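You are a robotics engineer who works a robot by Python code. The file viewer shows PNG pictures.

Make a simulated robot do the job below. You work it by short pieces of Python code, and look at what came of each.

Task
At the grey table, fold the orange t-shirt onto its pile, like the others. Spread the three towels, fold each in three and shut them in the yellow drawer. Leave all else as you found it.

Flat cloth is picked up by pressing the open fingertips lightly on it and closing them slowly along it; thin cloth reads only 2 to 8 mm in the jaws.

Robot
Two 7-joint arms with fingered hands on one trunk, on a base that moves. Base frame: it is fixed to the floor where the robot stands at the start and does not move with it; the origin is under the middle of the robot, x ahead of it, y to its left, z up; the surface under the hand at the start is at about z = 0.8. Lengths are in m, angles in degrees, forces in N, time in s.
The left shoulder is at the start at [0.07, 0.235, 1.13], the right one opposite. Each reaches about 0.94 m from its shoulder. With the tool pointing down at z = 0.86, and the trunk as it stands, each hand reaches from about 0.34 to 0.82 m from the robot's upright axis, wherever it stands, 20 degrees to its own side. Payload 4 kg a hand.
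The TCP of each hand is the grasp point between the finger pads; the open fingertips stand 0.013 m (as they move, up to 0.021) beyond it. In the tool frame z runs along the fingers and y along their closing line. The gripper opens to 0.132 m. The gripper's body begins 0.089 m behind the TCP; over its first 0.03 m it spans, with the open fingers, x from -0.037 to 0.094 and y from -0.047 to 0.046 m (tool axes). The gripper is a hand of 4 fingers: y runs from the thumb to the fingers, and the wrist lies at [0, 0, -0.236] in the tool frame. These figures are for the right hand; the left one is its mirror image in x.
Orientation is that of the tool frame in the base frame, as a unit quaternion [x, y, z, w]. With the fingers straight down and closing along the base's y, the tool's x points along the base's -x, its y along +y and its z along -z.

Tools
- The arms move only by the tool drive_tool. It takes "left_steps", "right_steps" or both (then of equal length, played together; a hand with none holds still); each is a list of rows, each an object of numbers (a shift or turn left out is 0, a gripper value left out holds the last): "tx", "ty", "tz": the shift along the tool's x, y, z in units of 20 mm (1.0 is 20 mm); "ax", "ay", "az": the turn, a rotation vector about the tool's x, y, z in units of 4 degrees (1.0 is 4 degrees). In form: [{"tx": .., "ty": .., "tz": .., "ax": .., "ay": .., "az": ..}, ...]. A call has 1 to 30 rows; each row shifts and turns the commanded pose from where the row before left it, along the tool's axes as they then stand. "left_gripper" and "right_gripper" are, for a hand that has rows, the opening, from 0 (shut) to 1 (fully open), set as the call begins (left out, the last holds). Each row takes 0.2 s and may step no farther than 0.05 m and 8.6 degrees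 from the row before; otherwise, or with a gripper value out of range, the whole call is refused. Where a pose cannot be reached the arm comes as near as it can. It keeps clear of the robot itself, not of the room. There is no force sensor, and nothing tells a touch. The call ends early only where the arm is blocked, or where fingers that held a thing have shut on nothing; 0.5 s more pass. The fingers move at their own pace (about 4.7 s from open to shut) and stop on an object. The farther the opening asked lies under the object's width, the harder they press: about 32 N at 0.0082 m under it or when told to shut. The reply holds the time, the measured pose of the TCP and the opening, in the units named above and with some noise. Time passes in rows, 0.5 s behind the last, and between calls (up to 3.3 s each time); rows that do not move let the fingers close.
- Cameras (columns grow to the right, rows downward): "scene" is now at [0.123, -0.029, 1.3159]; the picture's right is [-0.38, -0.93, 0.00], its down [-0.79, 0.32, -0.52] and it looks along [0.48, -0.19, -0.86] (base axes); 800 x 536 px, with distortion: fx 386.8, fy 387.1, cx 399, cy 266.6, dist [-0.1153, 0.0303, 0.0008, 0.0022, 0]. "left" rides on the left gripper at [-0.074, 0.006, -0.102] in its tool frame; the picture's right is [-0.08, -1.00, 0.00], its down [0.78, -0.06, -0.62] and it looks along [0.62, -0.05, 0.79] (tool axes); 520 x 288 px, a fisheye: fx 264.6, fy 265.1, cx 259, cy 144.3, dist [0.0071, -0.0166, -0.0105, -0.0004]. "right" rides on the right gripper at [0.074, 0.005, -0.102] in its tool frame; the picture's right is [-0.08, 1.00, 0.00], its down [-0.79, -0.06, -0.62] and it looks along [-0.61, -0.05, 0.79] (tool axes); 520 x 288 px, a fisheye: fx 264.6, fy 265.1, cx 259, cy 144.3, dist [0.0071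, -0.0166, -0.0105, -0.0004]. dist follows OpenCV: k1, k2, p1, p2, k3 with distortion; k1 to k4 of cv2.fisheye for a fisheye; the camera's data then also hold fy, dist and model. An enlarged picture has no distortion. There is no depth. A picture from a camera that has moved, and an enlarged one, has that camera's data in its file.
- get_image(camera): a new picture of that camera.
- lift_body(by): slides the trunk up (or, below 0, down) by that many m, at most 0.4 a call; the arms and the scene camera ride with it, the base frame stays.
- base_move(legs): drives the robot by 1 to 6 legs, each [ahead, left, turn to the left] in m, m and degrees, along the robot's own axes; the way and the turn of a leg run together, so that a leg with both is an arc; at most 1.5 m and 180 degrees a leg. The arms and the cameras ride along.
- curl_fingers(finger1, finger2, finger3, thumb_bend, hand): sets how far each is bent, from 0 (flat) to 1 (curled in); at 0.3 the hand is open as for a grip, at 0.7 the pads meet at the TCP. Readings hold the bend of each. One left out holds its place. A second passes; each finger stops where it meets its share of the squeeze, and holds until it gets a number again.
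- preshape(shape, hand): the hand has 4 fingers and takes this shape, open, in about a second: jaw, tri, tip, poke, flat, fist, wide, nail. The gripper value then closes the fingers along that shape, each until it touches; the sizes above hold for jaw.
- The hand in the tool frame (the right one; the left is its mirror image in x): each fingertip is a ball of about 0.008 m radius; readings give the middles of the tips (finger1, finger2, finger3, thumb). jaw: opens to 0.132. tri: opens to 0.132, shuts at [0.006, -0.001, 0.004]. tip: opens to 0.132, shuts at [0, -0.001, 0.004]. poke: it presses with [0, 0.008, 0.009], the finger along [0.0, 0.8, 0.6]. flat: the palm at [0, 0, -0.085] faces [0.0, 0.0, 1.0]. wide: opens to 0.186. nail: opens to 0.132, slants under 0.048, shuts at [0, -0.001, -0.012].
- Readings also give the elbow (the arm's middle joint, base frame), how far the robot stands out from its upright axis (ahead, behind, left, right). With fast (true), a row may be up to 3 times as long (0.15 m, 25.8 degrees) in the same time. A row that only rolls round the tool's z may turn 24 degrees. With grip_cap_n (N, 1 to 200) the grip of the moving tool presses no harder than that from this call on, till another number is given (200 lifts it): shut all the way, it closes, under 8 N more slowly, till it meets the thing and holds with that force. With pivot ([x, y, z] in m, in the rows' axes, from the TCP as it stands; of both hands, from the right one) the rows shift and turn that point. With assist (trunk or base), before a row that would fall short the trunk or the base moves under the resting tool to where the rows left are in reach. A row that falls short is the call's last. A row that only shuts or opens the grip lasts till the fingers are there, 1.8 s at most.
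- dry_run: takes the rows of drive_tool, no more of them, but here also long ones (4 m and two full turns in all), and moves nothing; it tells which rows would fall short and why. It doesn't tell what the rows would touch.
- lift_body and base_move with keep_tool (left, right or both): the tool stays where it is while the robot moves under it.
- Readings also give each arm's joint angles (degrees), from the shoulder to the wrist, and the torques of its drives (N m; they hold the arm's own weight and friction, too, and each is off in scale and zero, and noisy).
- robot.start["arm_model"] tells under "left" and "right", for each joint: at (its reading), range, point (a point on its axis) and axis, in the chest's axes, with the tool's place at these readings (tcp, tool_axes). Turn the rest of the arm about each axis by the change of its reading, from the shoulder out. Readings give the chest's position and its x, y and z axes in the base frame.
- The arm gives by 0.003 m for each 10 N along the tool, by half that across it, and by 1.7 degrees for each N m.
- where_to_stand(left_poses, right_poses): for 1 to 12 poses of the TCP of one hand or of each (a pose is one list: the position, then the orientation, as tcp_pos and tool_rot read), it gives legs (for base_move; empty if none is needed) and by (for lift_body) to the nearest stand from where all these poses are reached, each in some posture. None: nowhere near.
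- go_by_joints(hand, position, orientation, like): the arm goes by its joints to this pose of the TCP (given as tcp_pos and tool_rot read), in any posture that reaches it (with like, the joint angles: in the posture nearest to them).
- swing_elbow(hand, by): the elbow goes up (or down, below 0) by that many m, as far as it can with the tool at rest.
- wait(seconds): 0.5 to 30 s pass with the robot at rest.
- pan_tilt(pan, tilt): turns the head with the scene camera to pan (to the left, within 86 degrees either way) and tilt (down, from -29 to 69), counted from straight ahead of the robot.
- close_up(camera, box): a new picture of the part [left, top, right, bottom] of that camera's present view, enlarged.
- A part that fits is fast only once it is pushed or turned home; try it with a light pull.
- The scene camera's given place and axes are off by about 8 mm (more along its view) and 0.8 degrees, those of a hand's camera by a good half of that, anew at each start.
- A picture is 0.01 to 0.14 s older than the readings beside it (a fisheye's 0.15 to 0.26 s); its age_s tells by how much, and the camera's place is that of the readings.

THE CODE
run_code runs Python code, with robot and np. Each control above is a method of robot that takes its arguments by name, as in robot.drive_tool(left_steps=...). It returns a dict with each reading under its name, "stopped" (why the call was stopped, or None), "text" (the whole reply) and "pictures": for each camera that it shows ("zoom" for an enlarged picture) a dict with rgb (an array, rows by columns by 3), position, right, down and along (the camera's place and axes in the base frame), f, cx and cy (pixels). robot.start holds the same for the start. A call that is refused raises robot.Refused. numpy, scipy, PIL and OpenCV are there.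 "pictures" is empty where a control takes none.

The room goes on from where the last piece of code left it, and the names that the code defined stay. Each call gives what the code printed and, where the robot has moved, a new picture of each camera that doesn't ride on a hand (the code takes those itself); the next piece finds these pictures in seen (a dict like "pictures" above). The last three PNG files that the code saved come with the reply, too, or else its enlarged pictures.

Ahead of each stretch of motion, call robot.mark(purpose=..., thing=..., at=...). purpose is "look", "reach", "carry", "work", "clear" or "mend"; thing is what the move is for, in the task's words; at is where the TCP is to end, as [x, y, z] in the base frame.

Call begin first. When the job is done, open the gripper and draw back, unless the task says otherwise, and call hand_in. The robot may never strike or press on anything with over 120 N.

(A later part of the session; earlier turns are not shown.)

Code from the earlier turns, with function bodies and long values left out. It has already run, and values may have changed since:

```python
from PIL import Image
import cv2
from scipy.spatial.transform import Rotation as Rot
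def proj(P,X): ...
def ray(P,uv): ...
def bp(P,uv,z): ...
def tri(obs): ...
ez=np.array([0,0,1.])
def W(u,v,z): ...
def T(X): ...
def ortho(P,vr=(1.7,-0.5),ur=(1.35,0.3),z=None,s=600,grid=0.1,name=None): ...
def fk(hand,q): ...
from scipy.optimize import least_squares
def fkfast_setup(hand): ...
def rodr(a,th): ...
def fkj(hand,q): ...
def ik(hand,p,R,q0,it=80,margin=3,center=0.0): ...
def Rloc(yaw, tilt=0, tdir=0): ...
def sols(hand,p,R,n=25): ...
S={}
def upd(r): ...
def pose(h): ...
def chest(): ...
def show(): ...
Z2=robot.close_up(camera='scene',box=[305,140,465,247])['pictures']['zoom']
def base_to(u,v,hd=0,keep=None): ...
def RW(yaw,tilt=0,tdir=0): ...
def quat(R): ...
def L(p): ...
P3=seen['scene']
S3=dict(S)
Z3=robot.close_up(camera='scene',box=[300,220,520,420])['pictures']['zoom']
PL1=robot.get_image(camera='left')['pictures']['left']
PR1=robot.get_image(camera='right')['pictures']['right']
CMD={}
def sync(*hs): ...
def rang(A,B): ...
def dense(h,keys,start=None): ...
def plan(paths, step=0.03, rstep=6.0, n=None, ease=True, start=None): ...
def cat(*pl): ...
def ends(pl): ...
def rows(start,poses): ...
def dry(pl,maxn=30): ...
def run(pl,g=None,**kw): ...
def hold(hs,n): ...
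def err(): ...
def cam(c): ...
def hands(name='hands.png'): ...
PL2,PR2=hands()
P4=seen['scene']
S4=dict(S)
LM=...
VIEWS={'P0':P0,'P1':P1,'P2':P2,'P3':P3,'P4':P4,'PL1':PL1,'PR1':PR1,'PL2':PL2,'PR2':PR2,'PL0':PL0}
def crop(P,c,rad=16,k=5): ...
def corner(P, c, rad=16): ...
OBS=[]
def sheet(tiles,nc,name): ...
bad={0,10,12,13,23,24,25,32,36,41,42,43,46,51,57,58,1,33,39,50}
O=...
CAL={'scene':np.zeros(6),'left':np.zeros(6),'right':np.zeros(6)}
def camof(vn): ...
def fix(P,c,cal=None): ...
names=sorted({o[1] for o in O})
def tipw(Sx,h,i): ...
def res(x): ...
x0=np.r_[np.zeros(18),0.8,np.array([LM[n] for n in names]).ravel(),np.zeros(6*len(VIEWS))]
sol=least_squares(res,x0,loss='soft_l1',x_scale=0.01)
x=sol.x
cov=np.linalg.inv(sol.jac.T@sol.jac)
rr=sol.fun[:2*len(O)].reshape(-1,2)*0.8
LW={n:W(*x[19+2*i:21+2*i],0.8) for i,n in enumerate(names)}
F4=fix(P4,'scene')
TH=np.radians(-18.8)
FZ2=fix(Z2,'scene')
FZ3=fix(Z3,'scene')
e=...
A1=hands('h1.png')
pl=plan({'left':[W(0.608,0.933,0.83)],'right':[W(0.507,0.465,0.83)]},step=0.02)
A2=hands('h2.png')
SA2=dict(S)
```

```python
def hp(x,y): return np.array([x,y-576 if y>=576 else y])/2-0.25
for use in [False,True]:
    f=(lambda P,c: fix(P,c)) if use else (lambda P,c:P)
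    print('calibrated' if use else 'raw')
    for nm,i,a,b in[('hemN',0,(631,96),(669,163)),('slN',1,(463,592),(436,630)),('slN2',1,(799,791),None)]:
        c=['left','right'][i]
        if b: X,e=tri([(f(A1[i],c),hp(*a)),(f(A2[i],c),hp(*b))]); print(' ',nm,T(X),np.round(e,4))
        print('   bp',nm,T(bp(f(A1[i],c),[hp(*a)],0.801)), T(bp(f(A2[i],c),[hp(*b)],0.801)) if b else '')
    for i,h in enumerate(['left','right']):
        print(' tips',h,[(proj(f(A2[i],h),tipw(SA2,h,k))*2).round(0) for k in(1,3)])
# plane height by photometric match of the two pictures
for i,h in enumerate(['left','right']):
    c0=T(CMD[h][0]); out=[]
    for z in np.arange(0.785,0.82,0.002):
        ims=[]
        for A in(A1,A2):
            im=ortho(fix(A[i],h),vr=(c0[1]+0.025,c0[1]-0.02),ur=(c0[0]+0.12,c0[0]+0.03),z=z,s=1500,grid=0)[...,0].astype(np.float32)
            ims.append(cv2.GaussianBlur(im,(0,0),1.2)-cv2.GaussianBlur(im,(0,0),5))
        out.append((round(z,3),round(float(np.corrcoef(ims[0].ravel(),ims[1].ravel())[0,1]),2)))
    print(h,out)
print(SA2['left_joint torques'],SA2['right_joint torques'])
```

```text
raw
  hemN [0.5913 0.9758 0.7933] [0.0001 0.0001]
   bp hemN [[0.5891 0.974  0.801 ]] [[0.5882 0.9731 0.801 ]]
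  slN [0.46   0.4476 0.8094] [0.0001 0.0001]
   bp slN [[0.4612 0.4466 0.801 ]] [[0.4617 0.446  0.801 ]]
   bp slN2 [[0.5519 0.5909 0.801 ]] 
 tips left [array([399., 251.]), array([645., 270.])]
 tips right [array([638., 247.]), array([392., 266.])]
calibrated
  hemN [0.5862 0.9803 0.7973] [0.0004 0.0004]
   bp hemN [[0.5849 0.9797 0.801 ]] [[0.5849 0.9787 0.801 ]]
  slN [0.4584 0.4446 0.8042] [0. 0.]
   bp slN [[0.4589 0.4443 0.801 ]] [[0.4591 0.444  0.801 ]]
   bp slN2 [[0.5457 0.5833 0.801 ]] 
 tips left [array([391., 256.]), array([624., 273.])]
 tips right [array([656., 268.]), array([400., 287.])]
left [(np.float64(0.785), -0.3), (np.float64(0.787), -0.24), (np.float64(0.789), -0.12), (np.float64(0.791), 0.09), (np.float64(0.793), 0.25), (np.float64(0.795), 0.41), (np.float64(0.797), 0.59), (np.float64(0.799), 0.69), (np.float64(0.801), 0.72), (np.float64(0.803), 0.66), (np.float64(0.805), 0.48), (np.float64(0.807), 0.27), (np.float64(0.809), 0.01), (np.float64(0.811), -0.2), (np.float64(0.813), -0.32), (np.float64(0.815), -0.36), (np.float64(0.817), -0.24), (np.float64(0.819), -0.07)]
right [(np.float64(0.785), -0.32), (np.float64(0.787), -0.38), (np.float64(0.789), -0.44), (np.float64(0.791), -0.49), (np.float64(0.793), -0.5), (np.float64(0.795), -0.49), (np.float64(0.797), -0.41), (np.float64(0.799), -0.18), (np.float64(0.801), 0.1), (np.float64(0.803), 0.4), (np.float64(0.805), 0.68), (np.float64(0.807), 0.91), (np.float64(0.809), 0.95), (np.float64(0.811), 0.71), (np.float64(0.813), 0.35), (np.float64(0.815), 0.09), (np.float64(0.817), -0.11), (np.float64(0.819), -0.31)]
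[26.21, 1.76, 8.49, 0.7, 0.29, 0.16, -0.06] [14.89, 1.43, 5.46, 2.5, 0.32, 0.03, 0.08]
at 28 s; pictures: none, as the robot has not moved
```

```python
VIEWS.update({'PL3':A1[0],'PL4':A2[0],'PR3':A1[1],'PR4':A2[1]})
O=[o for o in O if o[:2]!=('PR1','hemF')]
O+=[('PL3','hemN',hp(631,96)),('PL4','hemN',hp(669,163)),('PR3','slN',hp(463,592)),('PR4','slN',hp(436,630)),('PR3','slN2',hp(799,791)),('PR3','blF',hp(117,1043)),('PR4','blF',hp(92,1099)),('PR3','colN',hp(297,1071))]
TO=[('left',PL2,S4,0,(378,165)),('left',PL2,S4,1,(382,247)),('left',PL2,S4,2,(388,314)),('left',PL2,S4,3,(638,263)),('left',A2[0],SA2,1,(393,247)),('left',A2[0],SA2,3,(630,262)),('left',PL1,S3,0,(222,163)),('left',PL1,S3,3,(778,277)),
('right',PR2,S4,0,(657,738)),('right',PR2,S4,1,(650,828)),('right',PR2,S4,2,(645,904)),('right',PR2,S4,3,(374,848)),('right',A2[1],SA2,1,(643,832)),('right',A2[1],SA2,3,(385,848)),('right',PR1,S3,0,(832,736)),('right',PR1,S3,3,(229,862))]
def tool_cam(h):
    sg=-1 if h=='left' else 1
    return None
nl=len(names)
def res(x):
    cal={'scene':x[:6],'left':x[6:12],'right':x[12:18]}; zt=x[18]; pts=x[19:19+3*nl].reshape(-1,3); dv=x[19+3*nl:].reshape(-1,6); r=[]
    Q={vn:fix(fix(VIEWS[vn],camof(vn),cal),'a',{'a':dv[i]}) for i,vn in enumerate(VIEWS)}
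    for vn,ln,uv in O:
        u,v,dz=pts[names.index(ln)]; r+=list((proj(Q[vn],W(u,v,zt+dz))-uv)/0.8)
    for h,P,Sx,k,uv in TO: r+=list((proj(fix(P,h,cal),tipw(Sx,h,k))-hp(*uv))/2.0)
    for i,n in enumerate(names): r.append((pts[i,2]-(0.004 if n[:2] in('gr','bl') else 0.002))/(0.004 if n[:2]=='sl' else 0.0015))
    r+=list(x[:3]/np.radians(0.8))+list(x[3:6]/0.008)
    for k in(6,12): r+=list(x[k:k+3]/np.radians(0.5))+list(x[k+3:k+6]/0.005)
    for i,vn in enumerate(VIEWS): 
        s=(0.08,0.001) if camof(vn)=='scene' else (0.3,0.002); r+=list(dv[i,:3]/np.radians(s[0]))+list(dv[i,3:]/s[1])
    return np.array(r)
x0=np.r_[CAL['scene'],CAL['left'],CAL['right'],0.798,np.array([np.r_[T(LW[n])[:2],0.002] for n in names]).ravel(),np.zeros(6*len(VIEWS))]
sol=least_squares(res,x0,loss='soft_l1',x_scale=0.01); x=sol.x
for i,c in enumerate(['scene','left','right']): CAL[c]=x[6*i:6*i+6]; print(c,np.degrees(CAL[c][:3]).round(2),CAL[c][3:])
cov=np.linalg.inv(sol.jac.T@sol.jac); print('zt',x[18],np.sqrt(cov[18,18]))
for i,n in enumerate(names): print(n,x[19+3*i:22+3*i])
print((sol.fun[2*len(O):2*len(O)+2*len(TO)]*2).round(1))
for nm,i,a,b in[('hemN',0,(631,96),(669,163)),('slN',1,(463,592),(436,630))]:
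    c=['left','right'][i]; X,e=tri([(fix(A1[i],c),hp(*a)),(fix(A2[i],c),hp(*b))]); print(' ',nm,T(X),np.round(e,4))
def zmatch(Ps,vr,ur,zs=np.arange(0.785,0.82,0.001),ch=0):
    out=[]
    for z in zs:
        ims=[]
        for P in Ps:
            im=ortho(P,vr=vr,ur=ur,z=z,s=1500,grid=0)[...,ch].astype(np.float32); ims.append(cv2.GaussianBlur(im,(0,0),1.2)-cv2.GaussianBlur(im,(0,0),5))
        out.append(np.corrcoef(ims[0].ravel(),ims[1].ravel())[0,1])
    i=int(np.nanargmax(out)); return round(zs[i],3),round(out[i],2)
for i,h in enumerate(['left','right']):
    c0=T(CMD[h][0])
    for du in[0.0,0.04,0.09,0.14]: print(h,du,zmatch([fix(A1[i],h),fix(A2[i],h)],(c0[1]+0.02,c0[1]-0.02),(c0[0]+du+0.04,c0[0]+du-0.005)))
```

```text
scene [ 0.71 -0.08  0.9 ] [ 0.0004  0.0033 -0.0081]
left [-0.02  0.61  0.04] [ 0.0011  0.0017 -0.0058]
right [ 0.68 -0.12 -0.1 ] [ 0.0015 -0.0003  0.0075]
zt 0.7993728627362655 0.002132037266484399
blF [0.755  0.0824 0.0048]
blN [0.4956 0.0769 0.0037]
colF [0.9189 0.2774 0.0018]
colN [0.7644 0.2757 0.0017]
grF [1.0806 0.1175 0.0036]
grN [0.822  0.1407 0.0035]
hemF [1.0863 0.9799 0.0022]
hemN [0.5891 0.9788 0.0022]
slF2 [1.1374 0.5863 0.0043]
slN [0.4612 0.4469 0.0021]
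slN2 [0.546  0.5834 0.003 ]
[-0.7 -1.  -1.   0.  -0.5 -1.7  0.4  1.8  0.9 -0.2  0.1  1.3  1.6 -0.1 -1.9 -0.3  4.6  3.5  3.   0.1  2.7  0.1 -1.2  2.5 -1.4 -1.7 -2.2  0.1 -1.6
  1.   2.3 -2.5]
  hemN [0.5893 0.9792 0.7974] [0.0003 0.0003]
  slN [0.4618 0.4492 0.8087] [0.0002 0.0002]
left 0.0 (np.float64(0.801), np.float64(0.9))
left 0.04 (np.float64(0.801), np.float64(0.87))
left 0.09 (np.float64(0.801), np.float64(0.76))
left 0.14 (np.float64(0.8), np.float64(0.76))
right 0.0 (np.float64(0.811), np.float64(0.56))
right 0.04 (np.float64(0.81), np.float64(0.97))
right 0.09 (np.float64(0.809), np.float64(0.97))
right 0.14 (np.float64(0.808), np.float64(0.94))
at 28 s; pictures: none, as the robot has not moved
```

```python
def tq(): print('  tq',S['left_joint torques'],S['right_joint torques'])
pl=plan({'left':[W(0.606,0.934,0.8125)],'right':[W(0.507,0.467,0.8165)]},step=0.007,ease=False)
run(pl); err(); tq()
A3=hands('h2.png')
```

```text
err left [-1.2  0.2  1.2] 0.4 gap 0.0453 tips [[-0.0229, 0.0989, -0.0088], [0.0, 0.0294, 0.0053], [0.0225, 0.0992, -0.0084], [-0.0005, -0.0315, 0.003]]
  err right [ 0.8 -0.6  1.2] 0.4 gap 0.0462 tips [[0.0234, 0.0993, -0.0091], [-0.0003, 0.0291, 0.0059], [-0.0234, 0.1011, -0.0089], [0.0002, -0.0331, 0.0031]]
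  tq [25.67, 1.67, 8.31, 0.27, 0.28, 0.23, -0.13] [13.31, 1.56, 4.65, 1.64, 0.25, 0.09, 0.11]
at 29 s; pictures: scene, h2.png
```

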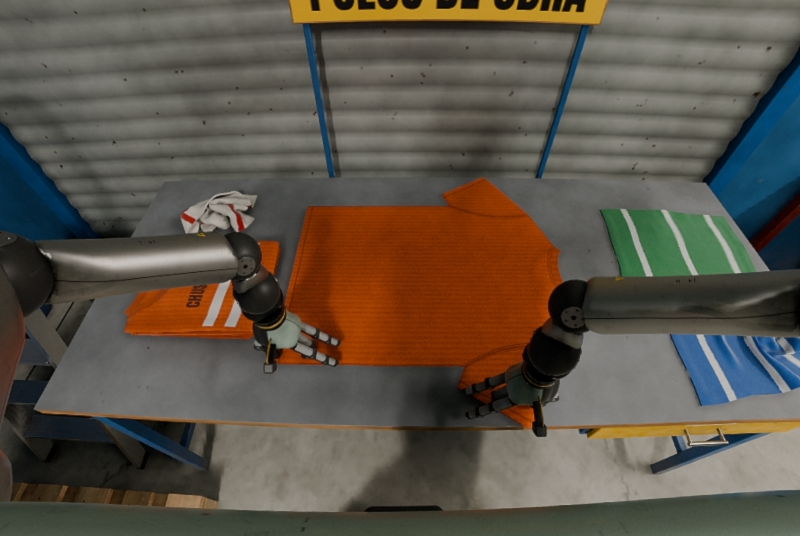

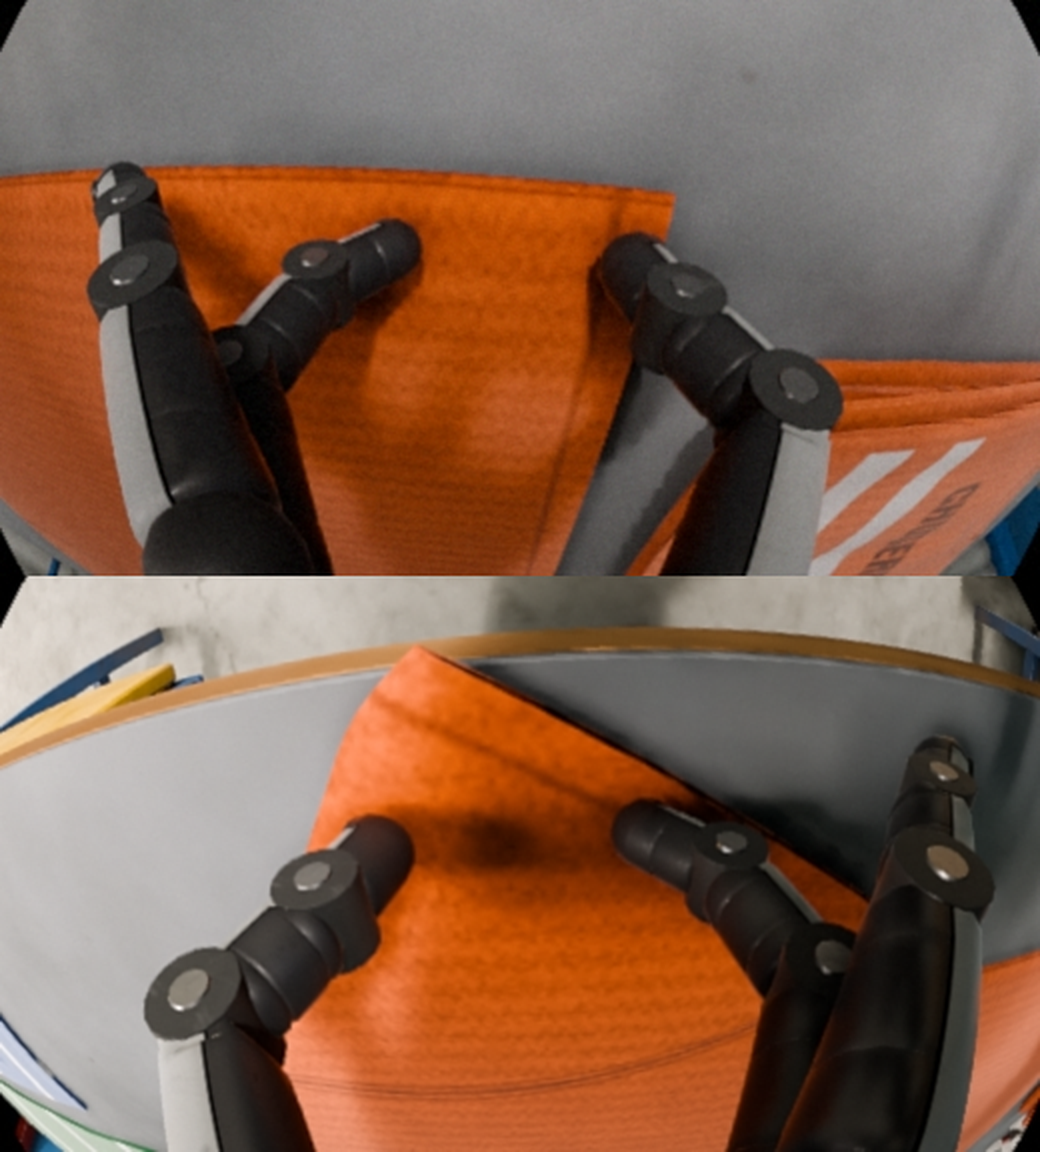

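```python
def avg(n=6):
    rs=[robot.get_image(camera='left') for _ in range(n)]
    if 'left_tcp_pos' not in rs[0]: print('no readings',rs[0].keys()); return
    for h in['left','right']:
        p=np.array([r[h+'_tcp_pos'] for r in rs]); t=np.array([r[h+'_joint torques'] for r in rs])
        print(h,(T(p.mean(0)-CMD[h][0])*1000).round(1),p.std(0)*1000,t.mean(0).round(2),rs[-1]['time'])
avg()
pl=plan({'left':[W(0.606,0.934,0.810)],'right':[W(0.507,0.467,0.8145)]},step=0.007,ease=False)
run(pl); err(); tq(); avg()
```

```text
no readings dict_keys(['stopped', 'text', 'taken', 'pictures'])
  err left [-1.5  0.1  2.9] 0.2 gap 0.0453 tips [[-0.0229, 0.0989, -0.0088], [0.0, 0.0294, 0.0053], [0.0225, 0.0992, -0.0084], [-0.0005, -0.0315, 0.003]]
  err right [0.7 0.2 2.8] 0.4 gap 0.0453 tips [[0.0234, 0.0993, -0.0091], [-0.001, 0.0288, 0.0051], [-0.0234, 0.1011, -0.0089], [-0.0009, -0.0319, 0.0038]]
  tq [23.94, 0.93, 6.99, 0.02, 0.32, 0.3, -0.05] [12.33, 1.42, 4.24, 0.87, 0.41, 0.05, 0.1]
no readings dict_keys(['stopped', 'text', 'taken', 'pictures'])
at 30 s; pictures: scene
```

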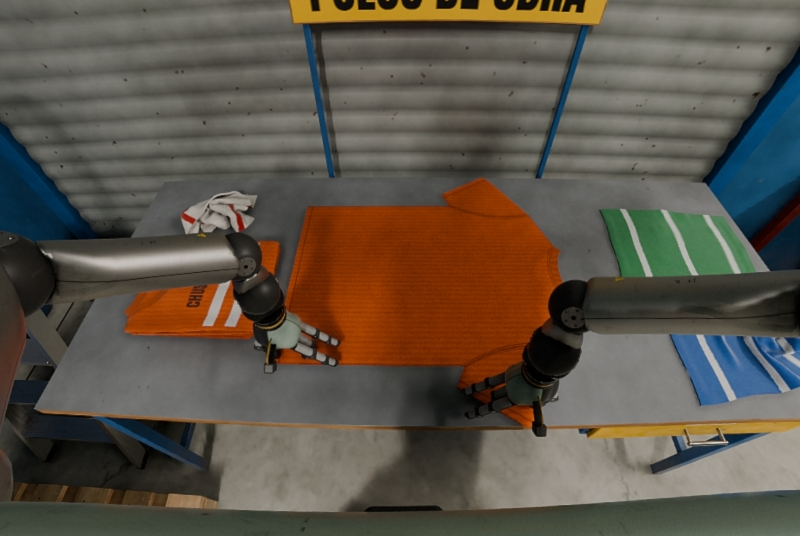

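```python
robot.mark(purpose="work", thing="orange t-shirt, pinch the near side", at=L(W(0.507,0.483,0.815)))
pl=plan({'left':[W(0.606,0.918,0.8105)],'right':[W(0.507,0.483,0.8153)]},n=8,ease=False)
pl=cat(pl,{h:[v[-1]]*2 for h,v in pl.items()})
run(pl,g={'left':0,'right':0}); err(); tq()
A4=hands('h1.png')
```

```text
err left [-0.9  0.1  4.2] 0.3 gap 0.0 tips [[-0.0229, 0.0989, -0.0088], [-0.0001, 0.0082, 0.0066], [0.0225, 0.0992, -0.0084], [0.0005, -0.0134, 0.0049]]
  err right [0.8 0.2 2.5] 0.4 gap 0.0 tips [[0.0229, 0.0999, -0.0104], [-0.0006, 0.0102, 0.0042], [-0.0236, 0.0992, -0.0092], [0.0003, -0.009, 0.0036]]
  tq [21.64, 0.72, 6.81, 0.21, 0.45, 0.45, -0.05] [11.93, 0.62, 3.56, 1.64, 0.23, 0.25, 0.16]
at 33 s; pictures: scene, h1.png
```

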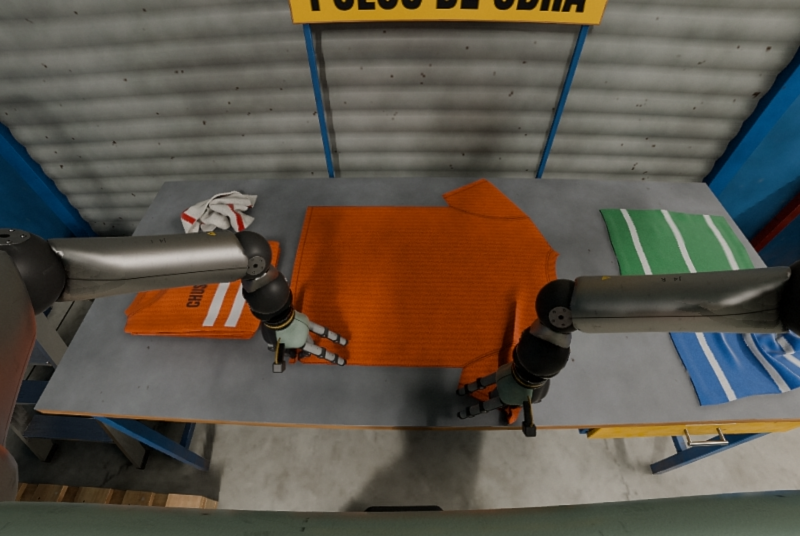

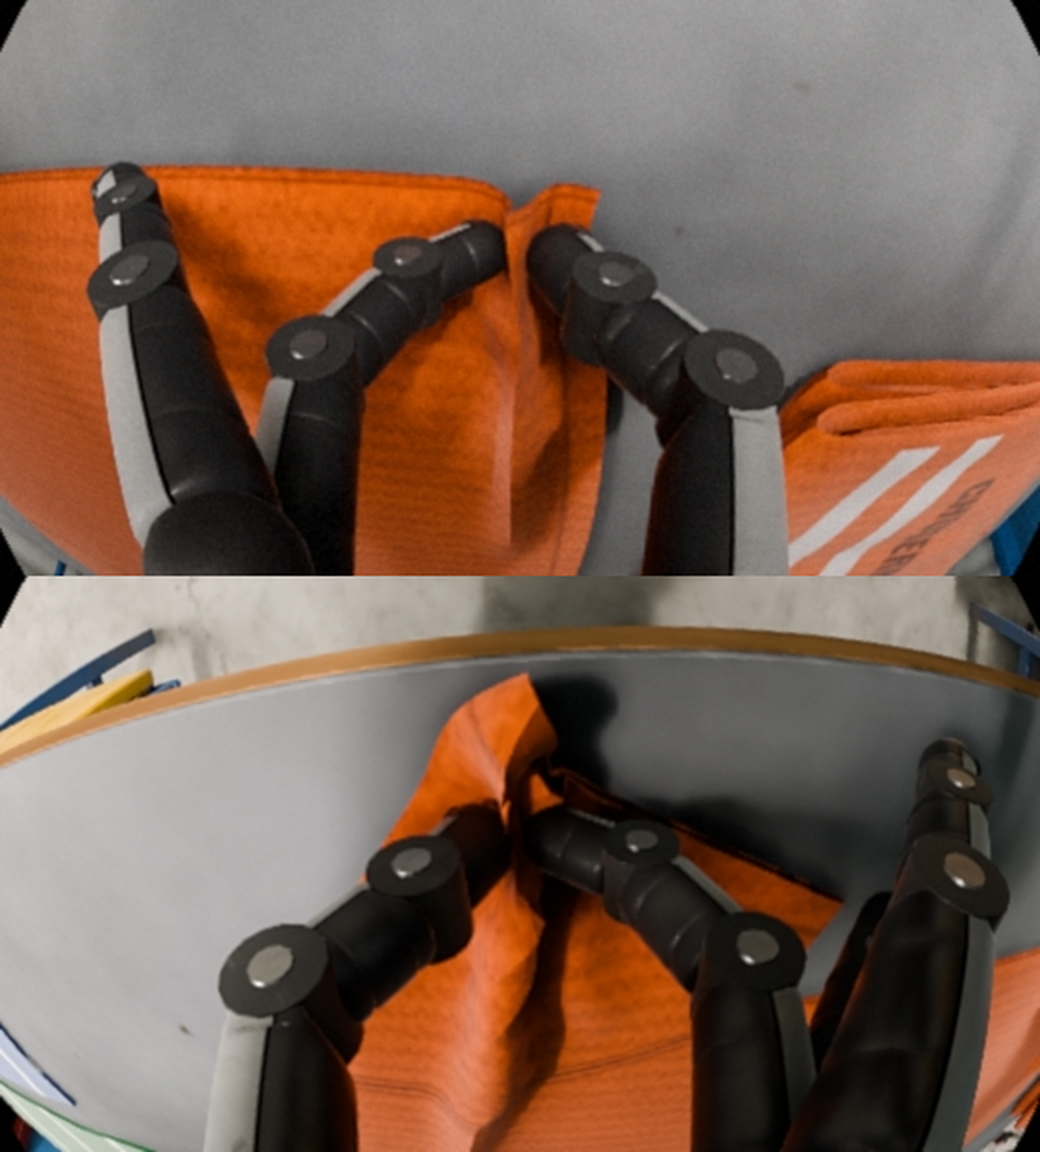

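```python
def arc(p0,p1,hgt,th0,th1,n,pn=1.6):
    # superellipse from p0 to p1 (table coords), height hgt
    p0=np.array(p0); p1=np.array(p1); out=[]
    for th in np.radians(np.linspace(th0,th1,n+1)[1:]):
        r=(abs(np.cos(th))**pn+abs(np.sin(th))**pn)**(-1/pn); s=(1-r*np.cos(th))/2
        out.append(W(*(p0+(p1-p0)*s+[0,0,hgt*r*np.sin(th)])))
    return out
robot.mark(purpose="work", thing="orange t-shirt, fold the near side in", at=L(W(0.892,0.483,0.826)))
aL=((0.606,0.918,0.813),(0.793,0.918,0.824),0.085); aR=((0.507,0.483,0.817),(0.892,0.483,0.828),0.175)
pl=plan({'left':arc(*aL,0,80,6),'right':arc(*aR,0,80,6)},step=0.025)
dry(pl); run(pl); err()
A=hands('h1.png')
```

```text
DRY: every row is in reach
left fingertips at the last pose, as now bent (base frame): [[0.89, 0.566, 0.907], [0.94, 0.644, 0.895], [0.933, 0.551, 0.907], [0.946, 0.661, 0.897]]
right fingertips at the last pose, as now bent (base frame): [[0.795, 0.339, 0.994], [0.79, 0.251, 0.985], [0.839, 0.324, 0.993], [0.785, 0.235, 0.986]]
  err left [-0.6 -0.   2. ] 0.3 gap 0.0 tips [[-0.0231, 0.0779, 0.0047], [0.0, 0.0061, 0.0059], [0.0234, 0.0781, 0.0034], [0.0001, -0.0117, 0.0039]]
  err right [-0.3  1.1  0.1] 0.6 gap 0.0 tips [[0.0229, 0.0781, 0.0034], [-0.001, 0.009, 0.0047], [-0.0228, 0.0779, 0.0036], [-0.0008, -0.0077, 0.0042]]
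at 36 s; pictures: scene, h1.png
```

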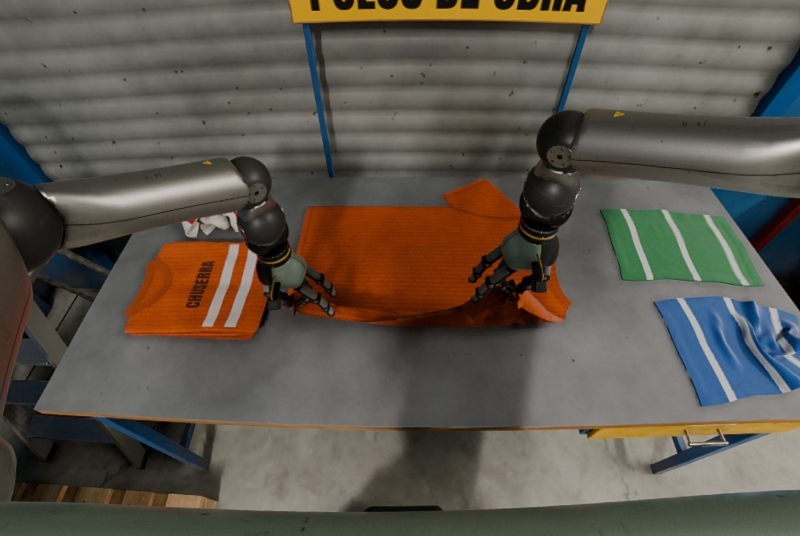

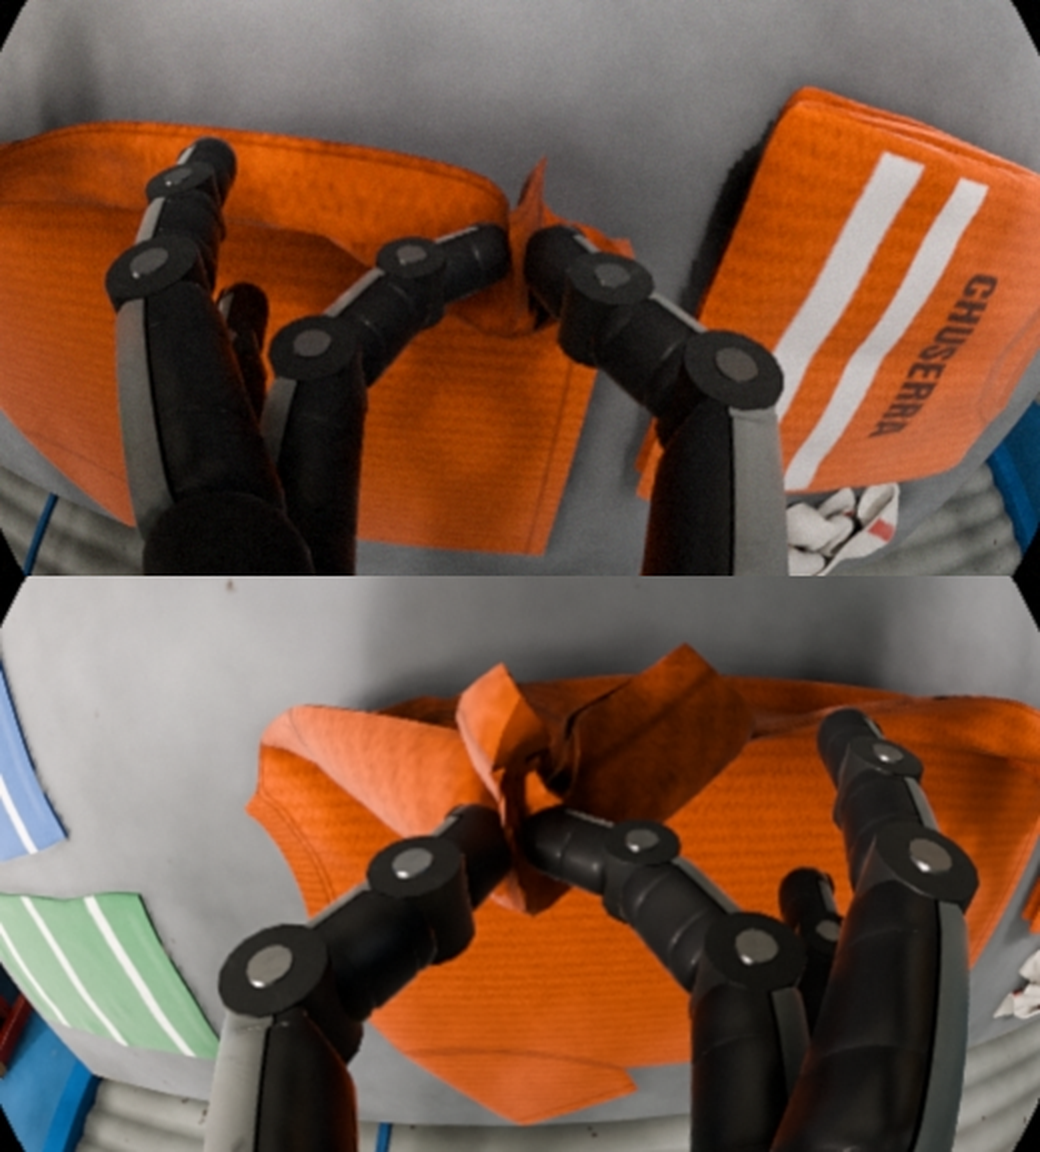

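```python
aL=((0.606,0.918,0.813),(0.795,0.924,0.828),0.085); aR=((0.507,0.483,0.817),(0.894,0.476,0.832),0.175)
pl=plan({'left':arc(*aL,80,180,7,pn=1.8),'right':arc(*aR,80,180,7,pn=1.8)},step=0.025)
dry(pl); run(pl); err(); show()
A=hands('h1.png')
def sc(): return fix(cam('scene'),'scene')
def zoom(box,name=None):
    Z=fix(robot.close_up(camera='scene',box=[int(b) for b in box])['pictures']['zoom'],'scene')
    if name: Image.fromarray(Z['rgb']).save(name)
    return Z
def zoomto(vr,ur,z=0.8,name=None,pad=5):
    P=sc(); c=proj(P,np.array([W(u,v,z) for u in ur for v in vr])); lo=np.maximum(c.min(0)-pad,0); hi=np.minimum(c.max(0)+pad,[800,536])
    return zoom([lo[0],lo[1],hi[0],hi[1]],name)
Z=zoomto((1.05,0.2),(1.25,0.55),name='z.png'); ortho(Z,vr=(1.05,0.2),ur=(1.28,0.55),z=0.805,s=1100,grid=0.05,name='o.png');
```

```text
DRY: right hand would fall short: row 10, 11, 12, 13, 14, 15 (row 10: joint 3 at its end (1 is at the shoulder); short by 0.019 m and 0.0 degrees; the last pose is in reach with the trunk moved by -0.2 m; with assist the robot looks for a place from which the rows are in reach)
left fingertips at the last pose, as now bent (base frame): [[1.003, 0.553, 0.825], [1.047, 0.613, 0.823], [1.046, 0.538, 0.825], [1.053, 0.631, 0.825]]
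right fingertips at the last pose, as now bent (base frame): [[1.004, 0.245, 0.828], [1.004, 0.172, 0.827], [1.047, 0.23, 0.828], [0.998, 0.156, 0.828]]
  err left [-18.1  -0.   44.1] 0.2 gap 0.0 tips [[-0.0231, 0.0779, 0.0047], [0.0, 0.0061, 0.0059], [0.0234, 0.0781, 0.0034], [0.0001, -0.0117, 0.0039]]
  err right [-45.    4.  102.4] 0.4 gap 0.0 tips [[0.0229, 0.0781, 0.0034], [-0.001, 0.009, 0.0047], [-0.0233, 0.0772, 0.0043], [-0.0008, -0.0077, 0.0042]]
t 39.4 base uv [0.1194 0.6853] hd 1.4 chest z 1.3701 out [0.78, 0.29, 0.38, 0.3]
  left [0.7769 0.924  0.8721] y [ 0. -1.  0.] z [ 0. -0. -1.] gap 0.0 q [80.3, 15.3, -113.9, 43.6, -64.3, 11.9, 31.5] elb [0.52 1.   1.3 ]
  right [0.849  0.48   0.9344] y [-0.01  1.    0.  ] z [ 0.  0. -1.] gap 0.0 q [83.5, -0.6, -145.5, 18.1, -57.0, 47.8, 38.5] elb [0.54 0.48 1.31]
at 40 s; pictures: scene, h1.png, z.png, o.png
```

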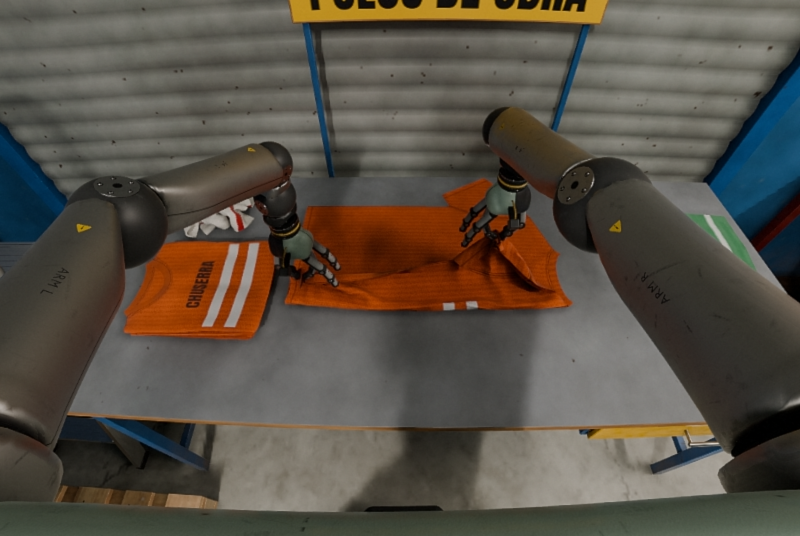

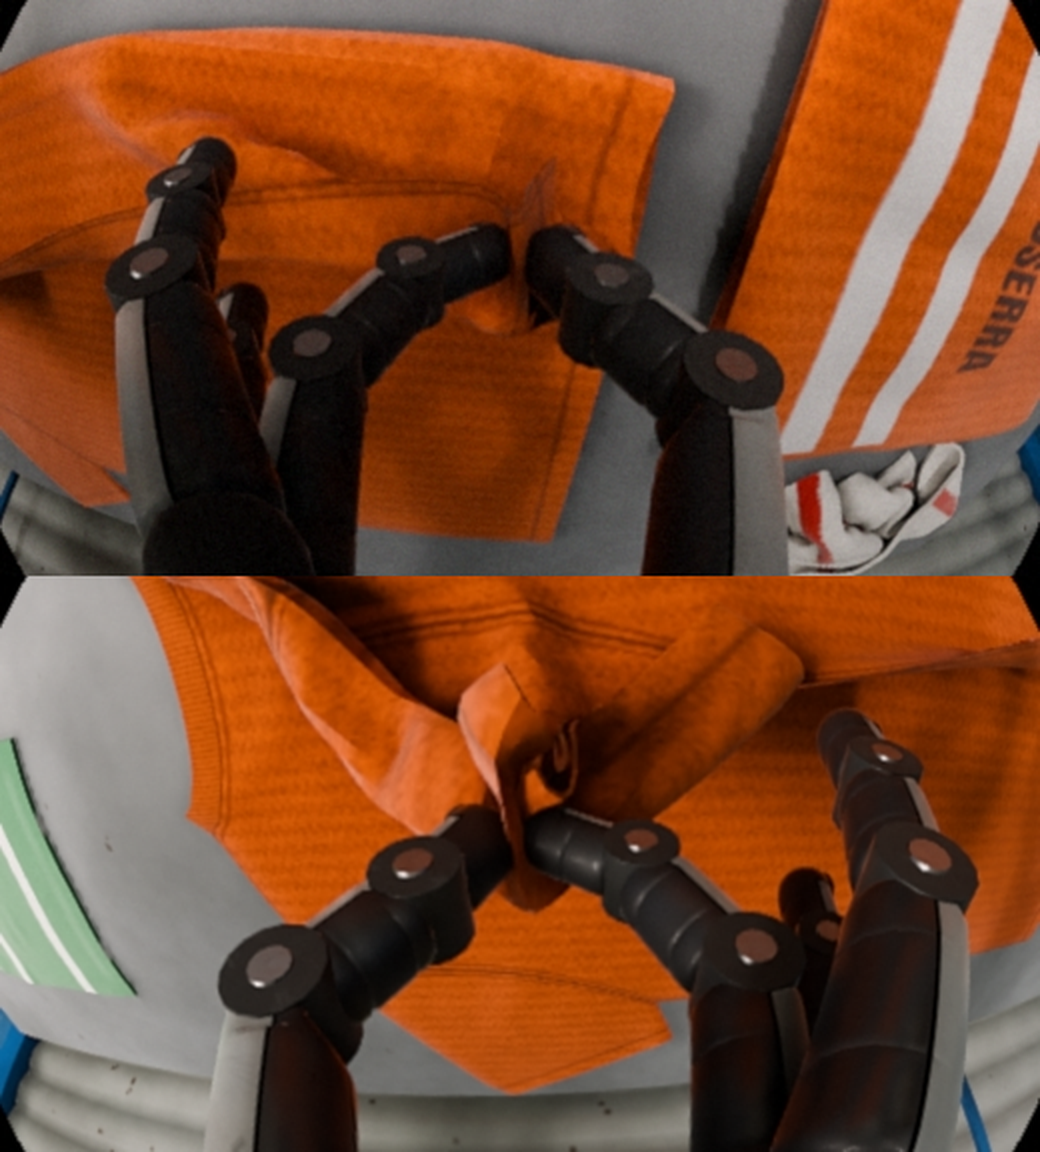

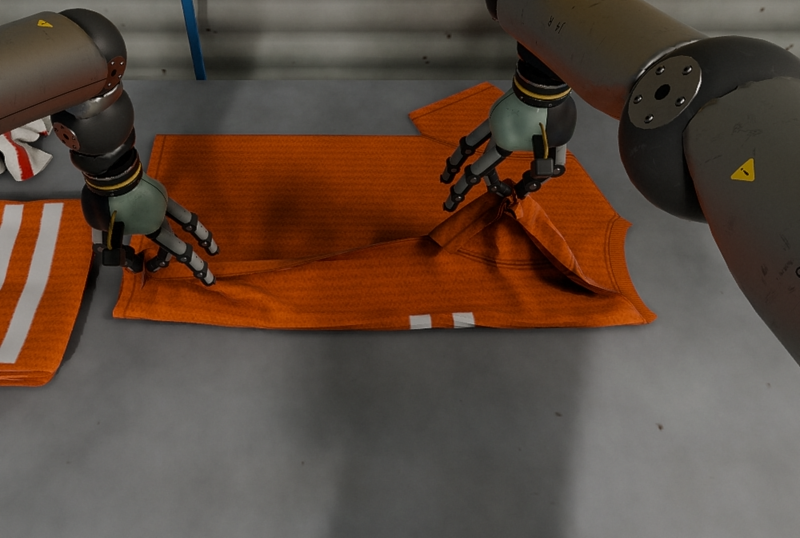

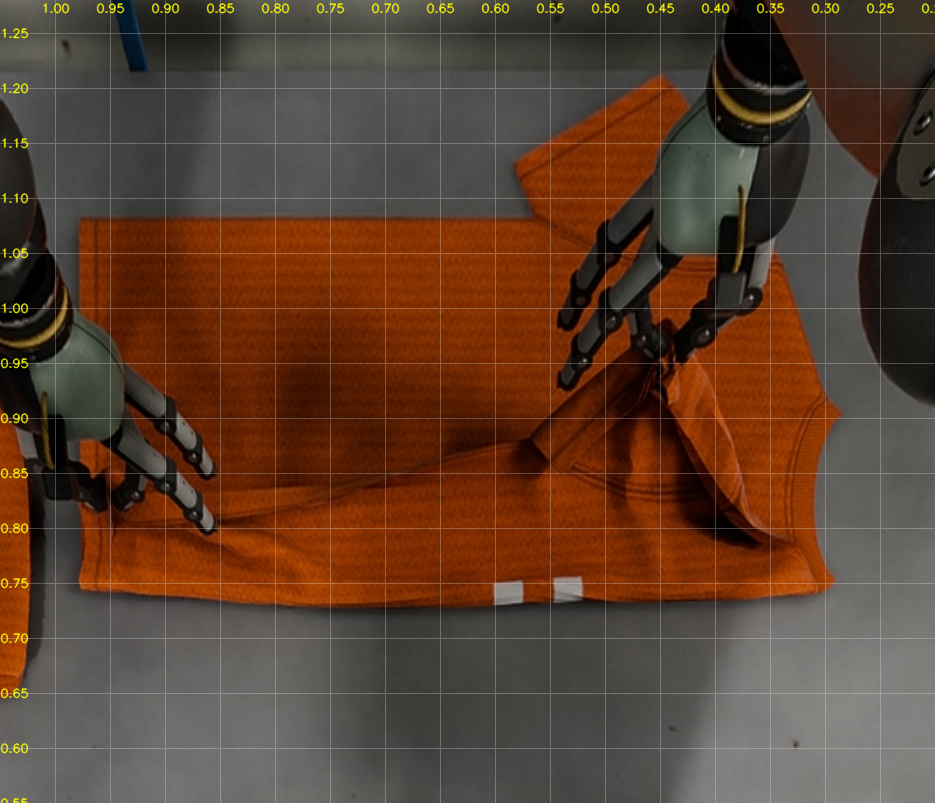

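```python
def go(pl,g=None,check=True,**kw):
    if check:
        N=len(next(iter(pl.values()))); idx=np.unique(np.linspace(0,N-1,min(N,30)).round().astype(int))
        r=robot.dry_run(**{h+'_steps':rows(CMD[h],[v[i] for i in idx]) for h,v in pl.items()})
        if 'every row is in reach' not in r['text']: raise RuntimeError('NOT RUN: '+r['text'].split('\n')[0]+' | '+' | '.join(l for l in r['text'].split('\n')[1:] if 'short' in l))
    r=run(pl,g,**kw)
    for h in pl:
        if np.linalg.norm(pose(h)[0]-CMD[h][0])>0.015:
            print('OFF TARGET',h,T(pose(h)[0]),r['text'][:300]); sync(*pl.keys()); raise RuntimeError('fell short')
    return r
robot.mark(purpose="work", thing="orange t-shirt, fold the near side in", at=L(W(0.84,0.478,0.83)))
r=base_to(0.43,0.69,0,keep='both'); show(); sync()
pl=plan({'left':[W(0.757,0.924,0.858),W(0.742,0.924,0.848)],'right':[W(0.82,0.478,0.922),W(0.795,0.478,0.905)]},step=0.015)
go(pl); show()
A=hands('h1.png')
Z=zoomto((1.05,0.2),(1.25,0.62),name='z.png'); ortho(Z,vr=(1.05,0.2),ur=(1.28,0.6),z=0.805,s=1100,grid=0.05,name='o.png');
```

```text
t 46.4 base uv [0.4314 0.6906] hd 0.4 chest z 1.3707 out [0.49, 0.29, 0.57, 0.54]
  left [0.7754 0.9248 0.873 ] y [ 0.   -1.    0.01] z [-0.   -0.01 -1.  ] gap 0.0 q [75.6, 52.0, -112.6, 123.6, -64.8, -25.6, 67.4] elb [0.73 1.18 1.3 ]
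  right [0.8474 0.4809 0.9355] y [-0.  1. -0.] z [ 0. -0. -1.] gap 0.0 q [81.3, 47.2, -103.1, 118.8, -75.6, -14.8, 70.6] elb [0.76 0.22 1.32]
t 49.1 base uv [0.4313 0.6905] hd 0.4 chest z 1.371 out [0.45, 0.29, 0.57, 0.55]
  left [0.7438 0.9231 0.8472] y [ 0.   -1.    0.01] z [-0.   -0.01 -1.  ] gap 0.0 q [70.8, 52.2, -114.6, 124.4, -61.1, -31.2, 66.4] elb [0.72 1.18 1.28]
  right [0.7951 0.477  0.9051] y [-0.  1. -0.] z [ 0. -0. -1.] gap 0.0 q [79.2, 49.1, -109.6, 124.9, -70.6, -21.8, 73.5] elb [0.75 0.21 1.31]
at 50 s; pictures: scene, h1.png, z.png, o.png
```

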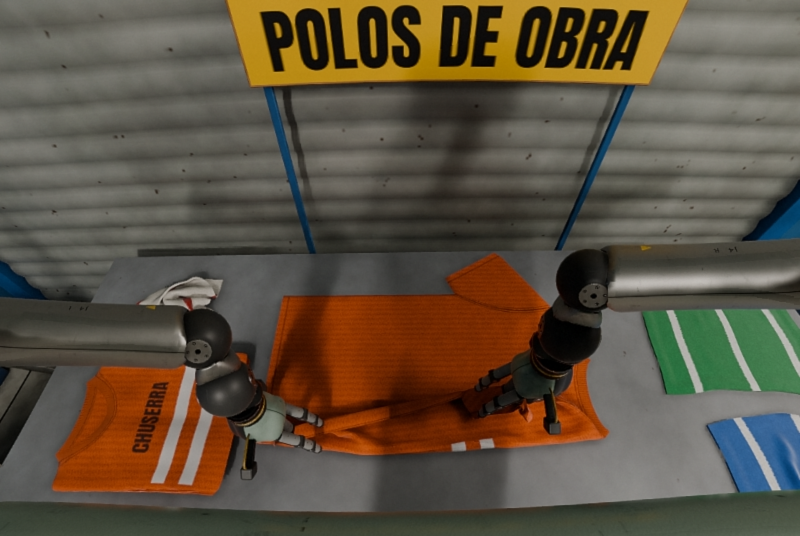

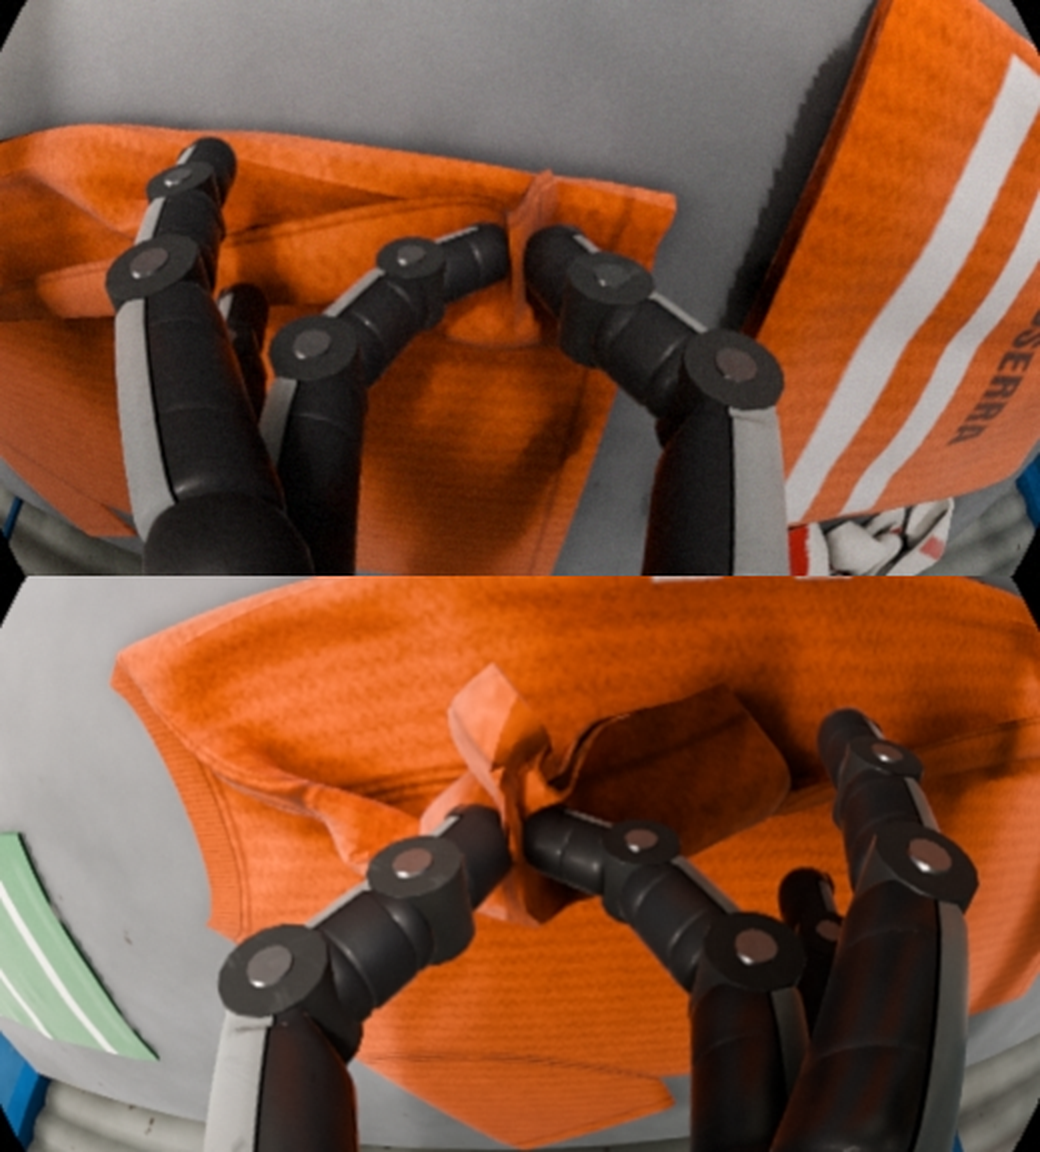

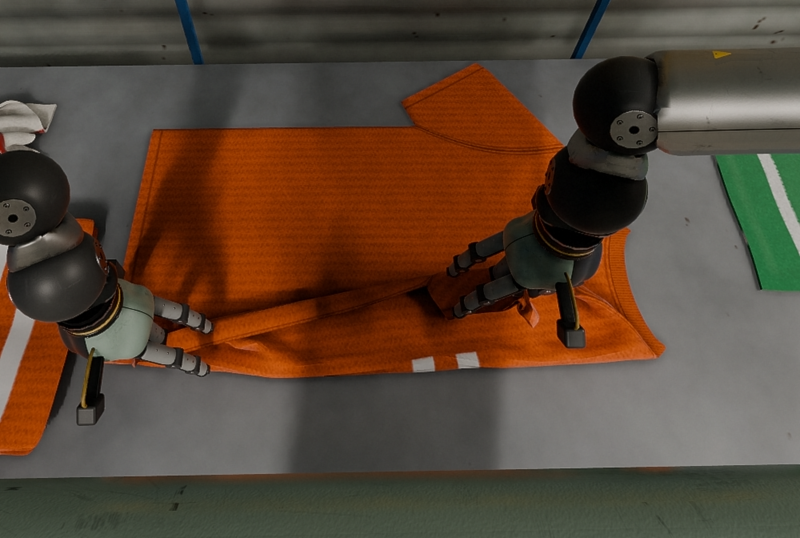

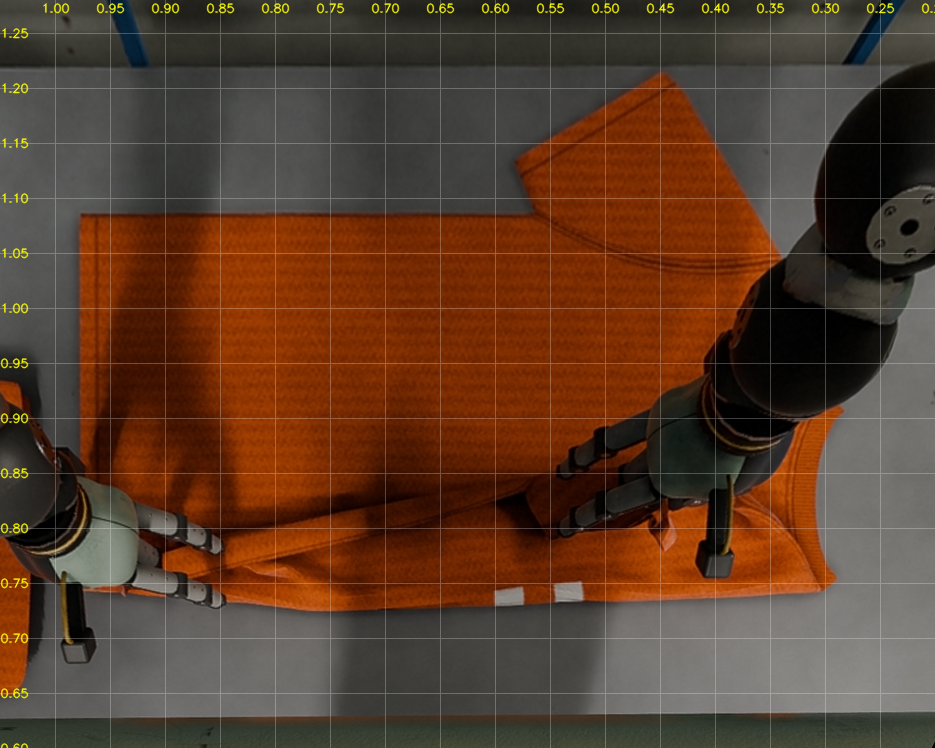

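```python
robot.mark(purpose="mend", thing="orange t-shirt, near fold line", at=L(W(0.672,0.478,0.928)))
pl=plan({'left':[W(0.735,0.924,0.883),W(0.70,0.924,0.862),W(0.672,0.924,0.84)],'right':[W(0.738,0.478,0.972),W(0.70,0.478,0.953),W(0.668,0.478,0.925)]},step=0.02)
go(pl); show()
A=hands('h1.png')
Z=zoomto((1.05,0.2),(1.25,0.62),name='z.png'); ortho(Z,vr=(1.05,0.2),ur=(1.28,0.6),z=0.803,s=1100,grid=0.05,name='o.png');
```

```text
Traceback (most recent call last):
  File "code28", line 4, in <module>
    go(pl); show()
    ~~^^^^
  File "code27", line 6, in go
    if 'every row is in reach' not in r['text']: raise RuntimeError('NOT RUN: '+r['text'].split('\n')[0]+' | '+' | '.join(l for l in r['text'].split('\n')[1:] if 'short' in l))
                                                 ^^^^^^^^^^^^^^^^^^^^^^^^^^^^^^^^^^^^^^^^^^^^^^^^^^^^^^^^^^^^^^^^^^^^^^^^^^^^^^^^^^^^^^^^^^^^^^^^^^^^^^^^^^^^^^^^^^^^^^^^^^^^^^^
RuntimeError: NOT RUN: right hand would fall short: row 7, 8, 9 (row 7: joint 4, 5 at its end (1 is at the shoulder); short by 0.005 m and 0.0 degrees; the last pose is in reach with the trunk moved by 0.05 m; with assist the robot looks for a place from which the rows are in reach) |
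at 51 s; pictures: scene
```

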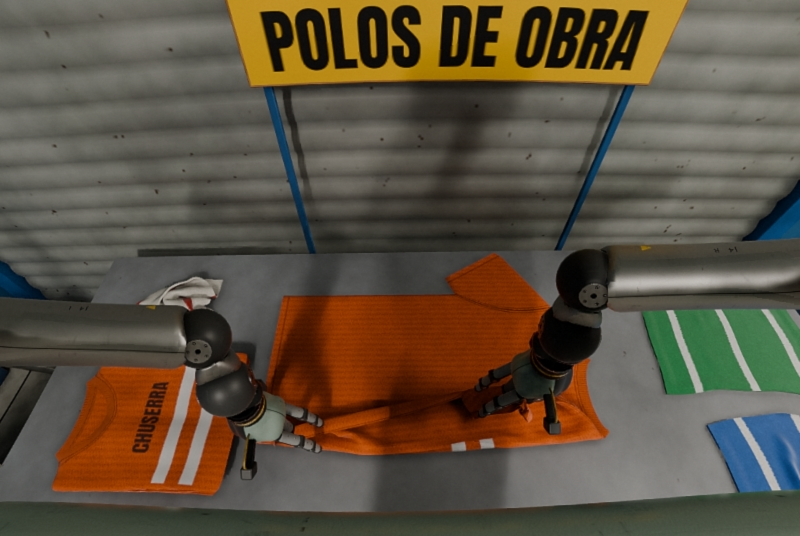

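```python
RL=lambda t:RW(-90,t,0); RR_=lambda t:RW(90,t,0)
pl=plan({'left':[(W(0.735,0.924,0.885),RL(-8)),(W(0.70,0.924,0.864),RL(-15)),(W(0.672,0.924,0.842),RL(-18))],'right':[(W(0.738,0.478,0.972),RR_(-8)),(W(0.70,0.478,0.953),RR_(-15)),(W(0.668,0.478,0.925),RR_(-18))]},step=0.02)
go(pl); show()
A=hands('h1.png')
Z=zoomto((1.05,0.2),(1.25,0.62),name='z.png'); ortho(Z,vr=(1.05,0.2),ur=(1.28,0.6),z=0.803,s=1100,grid=0.05,name='o.png');
```

```text
t 56.8 base uv [0.4313 0.6905] hd 0.4 chest z 1.3704 out [0.42, 0.29, 0.56, 0.56]
  left [0.6735 0.9231 0.8408] y [ 0. -1. -0.] z [-0.31  0.   -0.95] gap 0.0 q [69.7, 48.6, -115.6, 120.8, -66.9, -15.2, 69.4] elb [0.73 1.17 1.27]
  right [0.6684 0.4762 0.9251] y [-0.  1. -0.] z [-0.31 -0.   -0.95] gap 0.0 q [83.7, 48.6, -118.1, 134.6, -70.7, -7.9, 83.0] elb [0.75 0.22 1.33]
at 58 s; pictures: scene, h1.png, z.png, o.png
```

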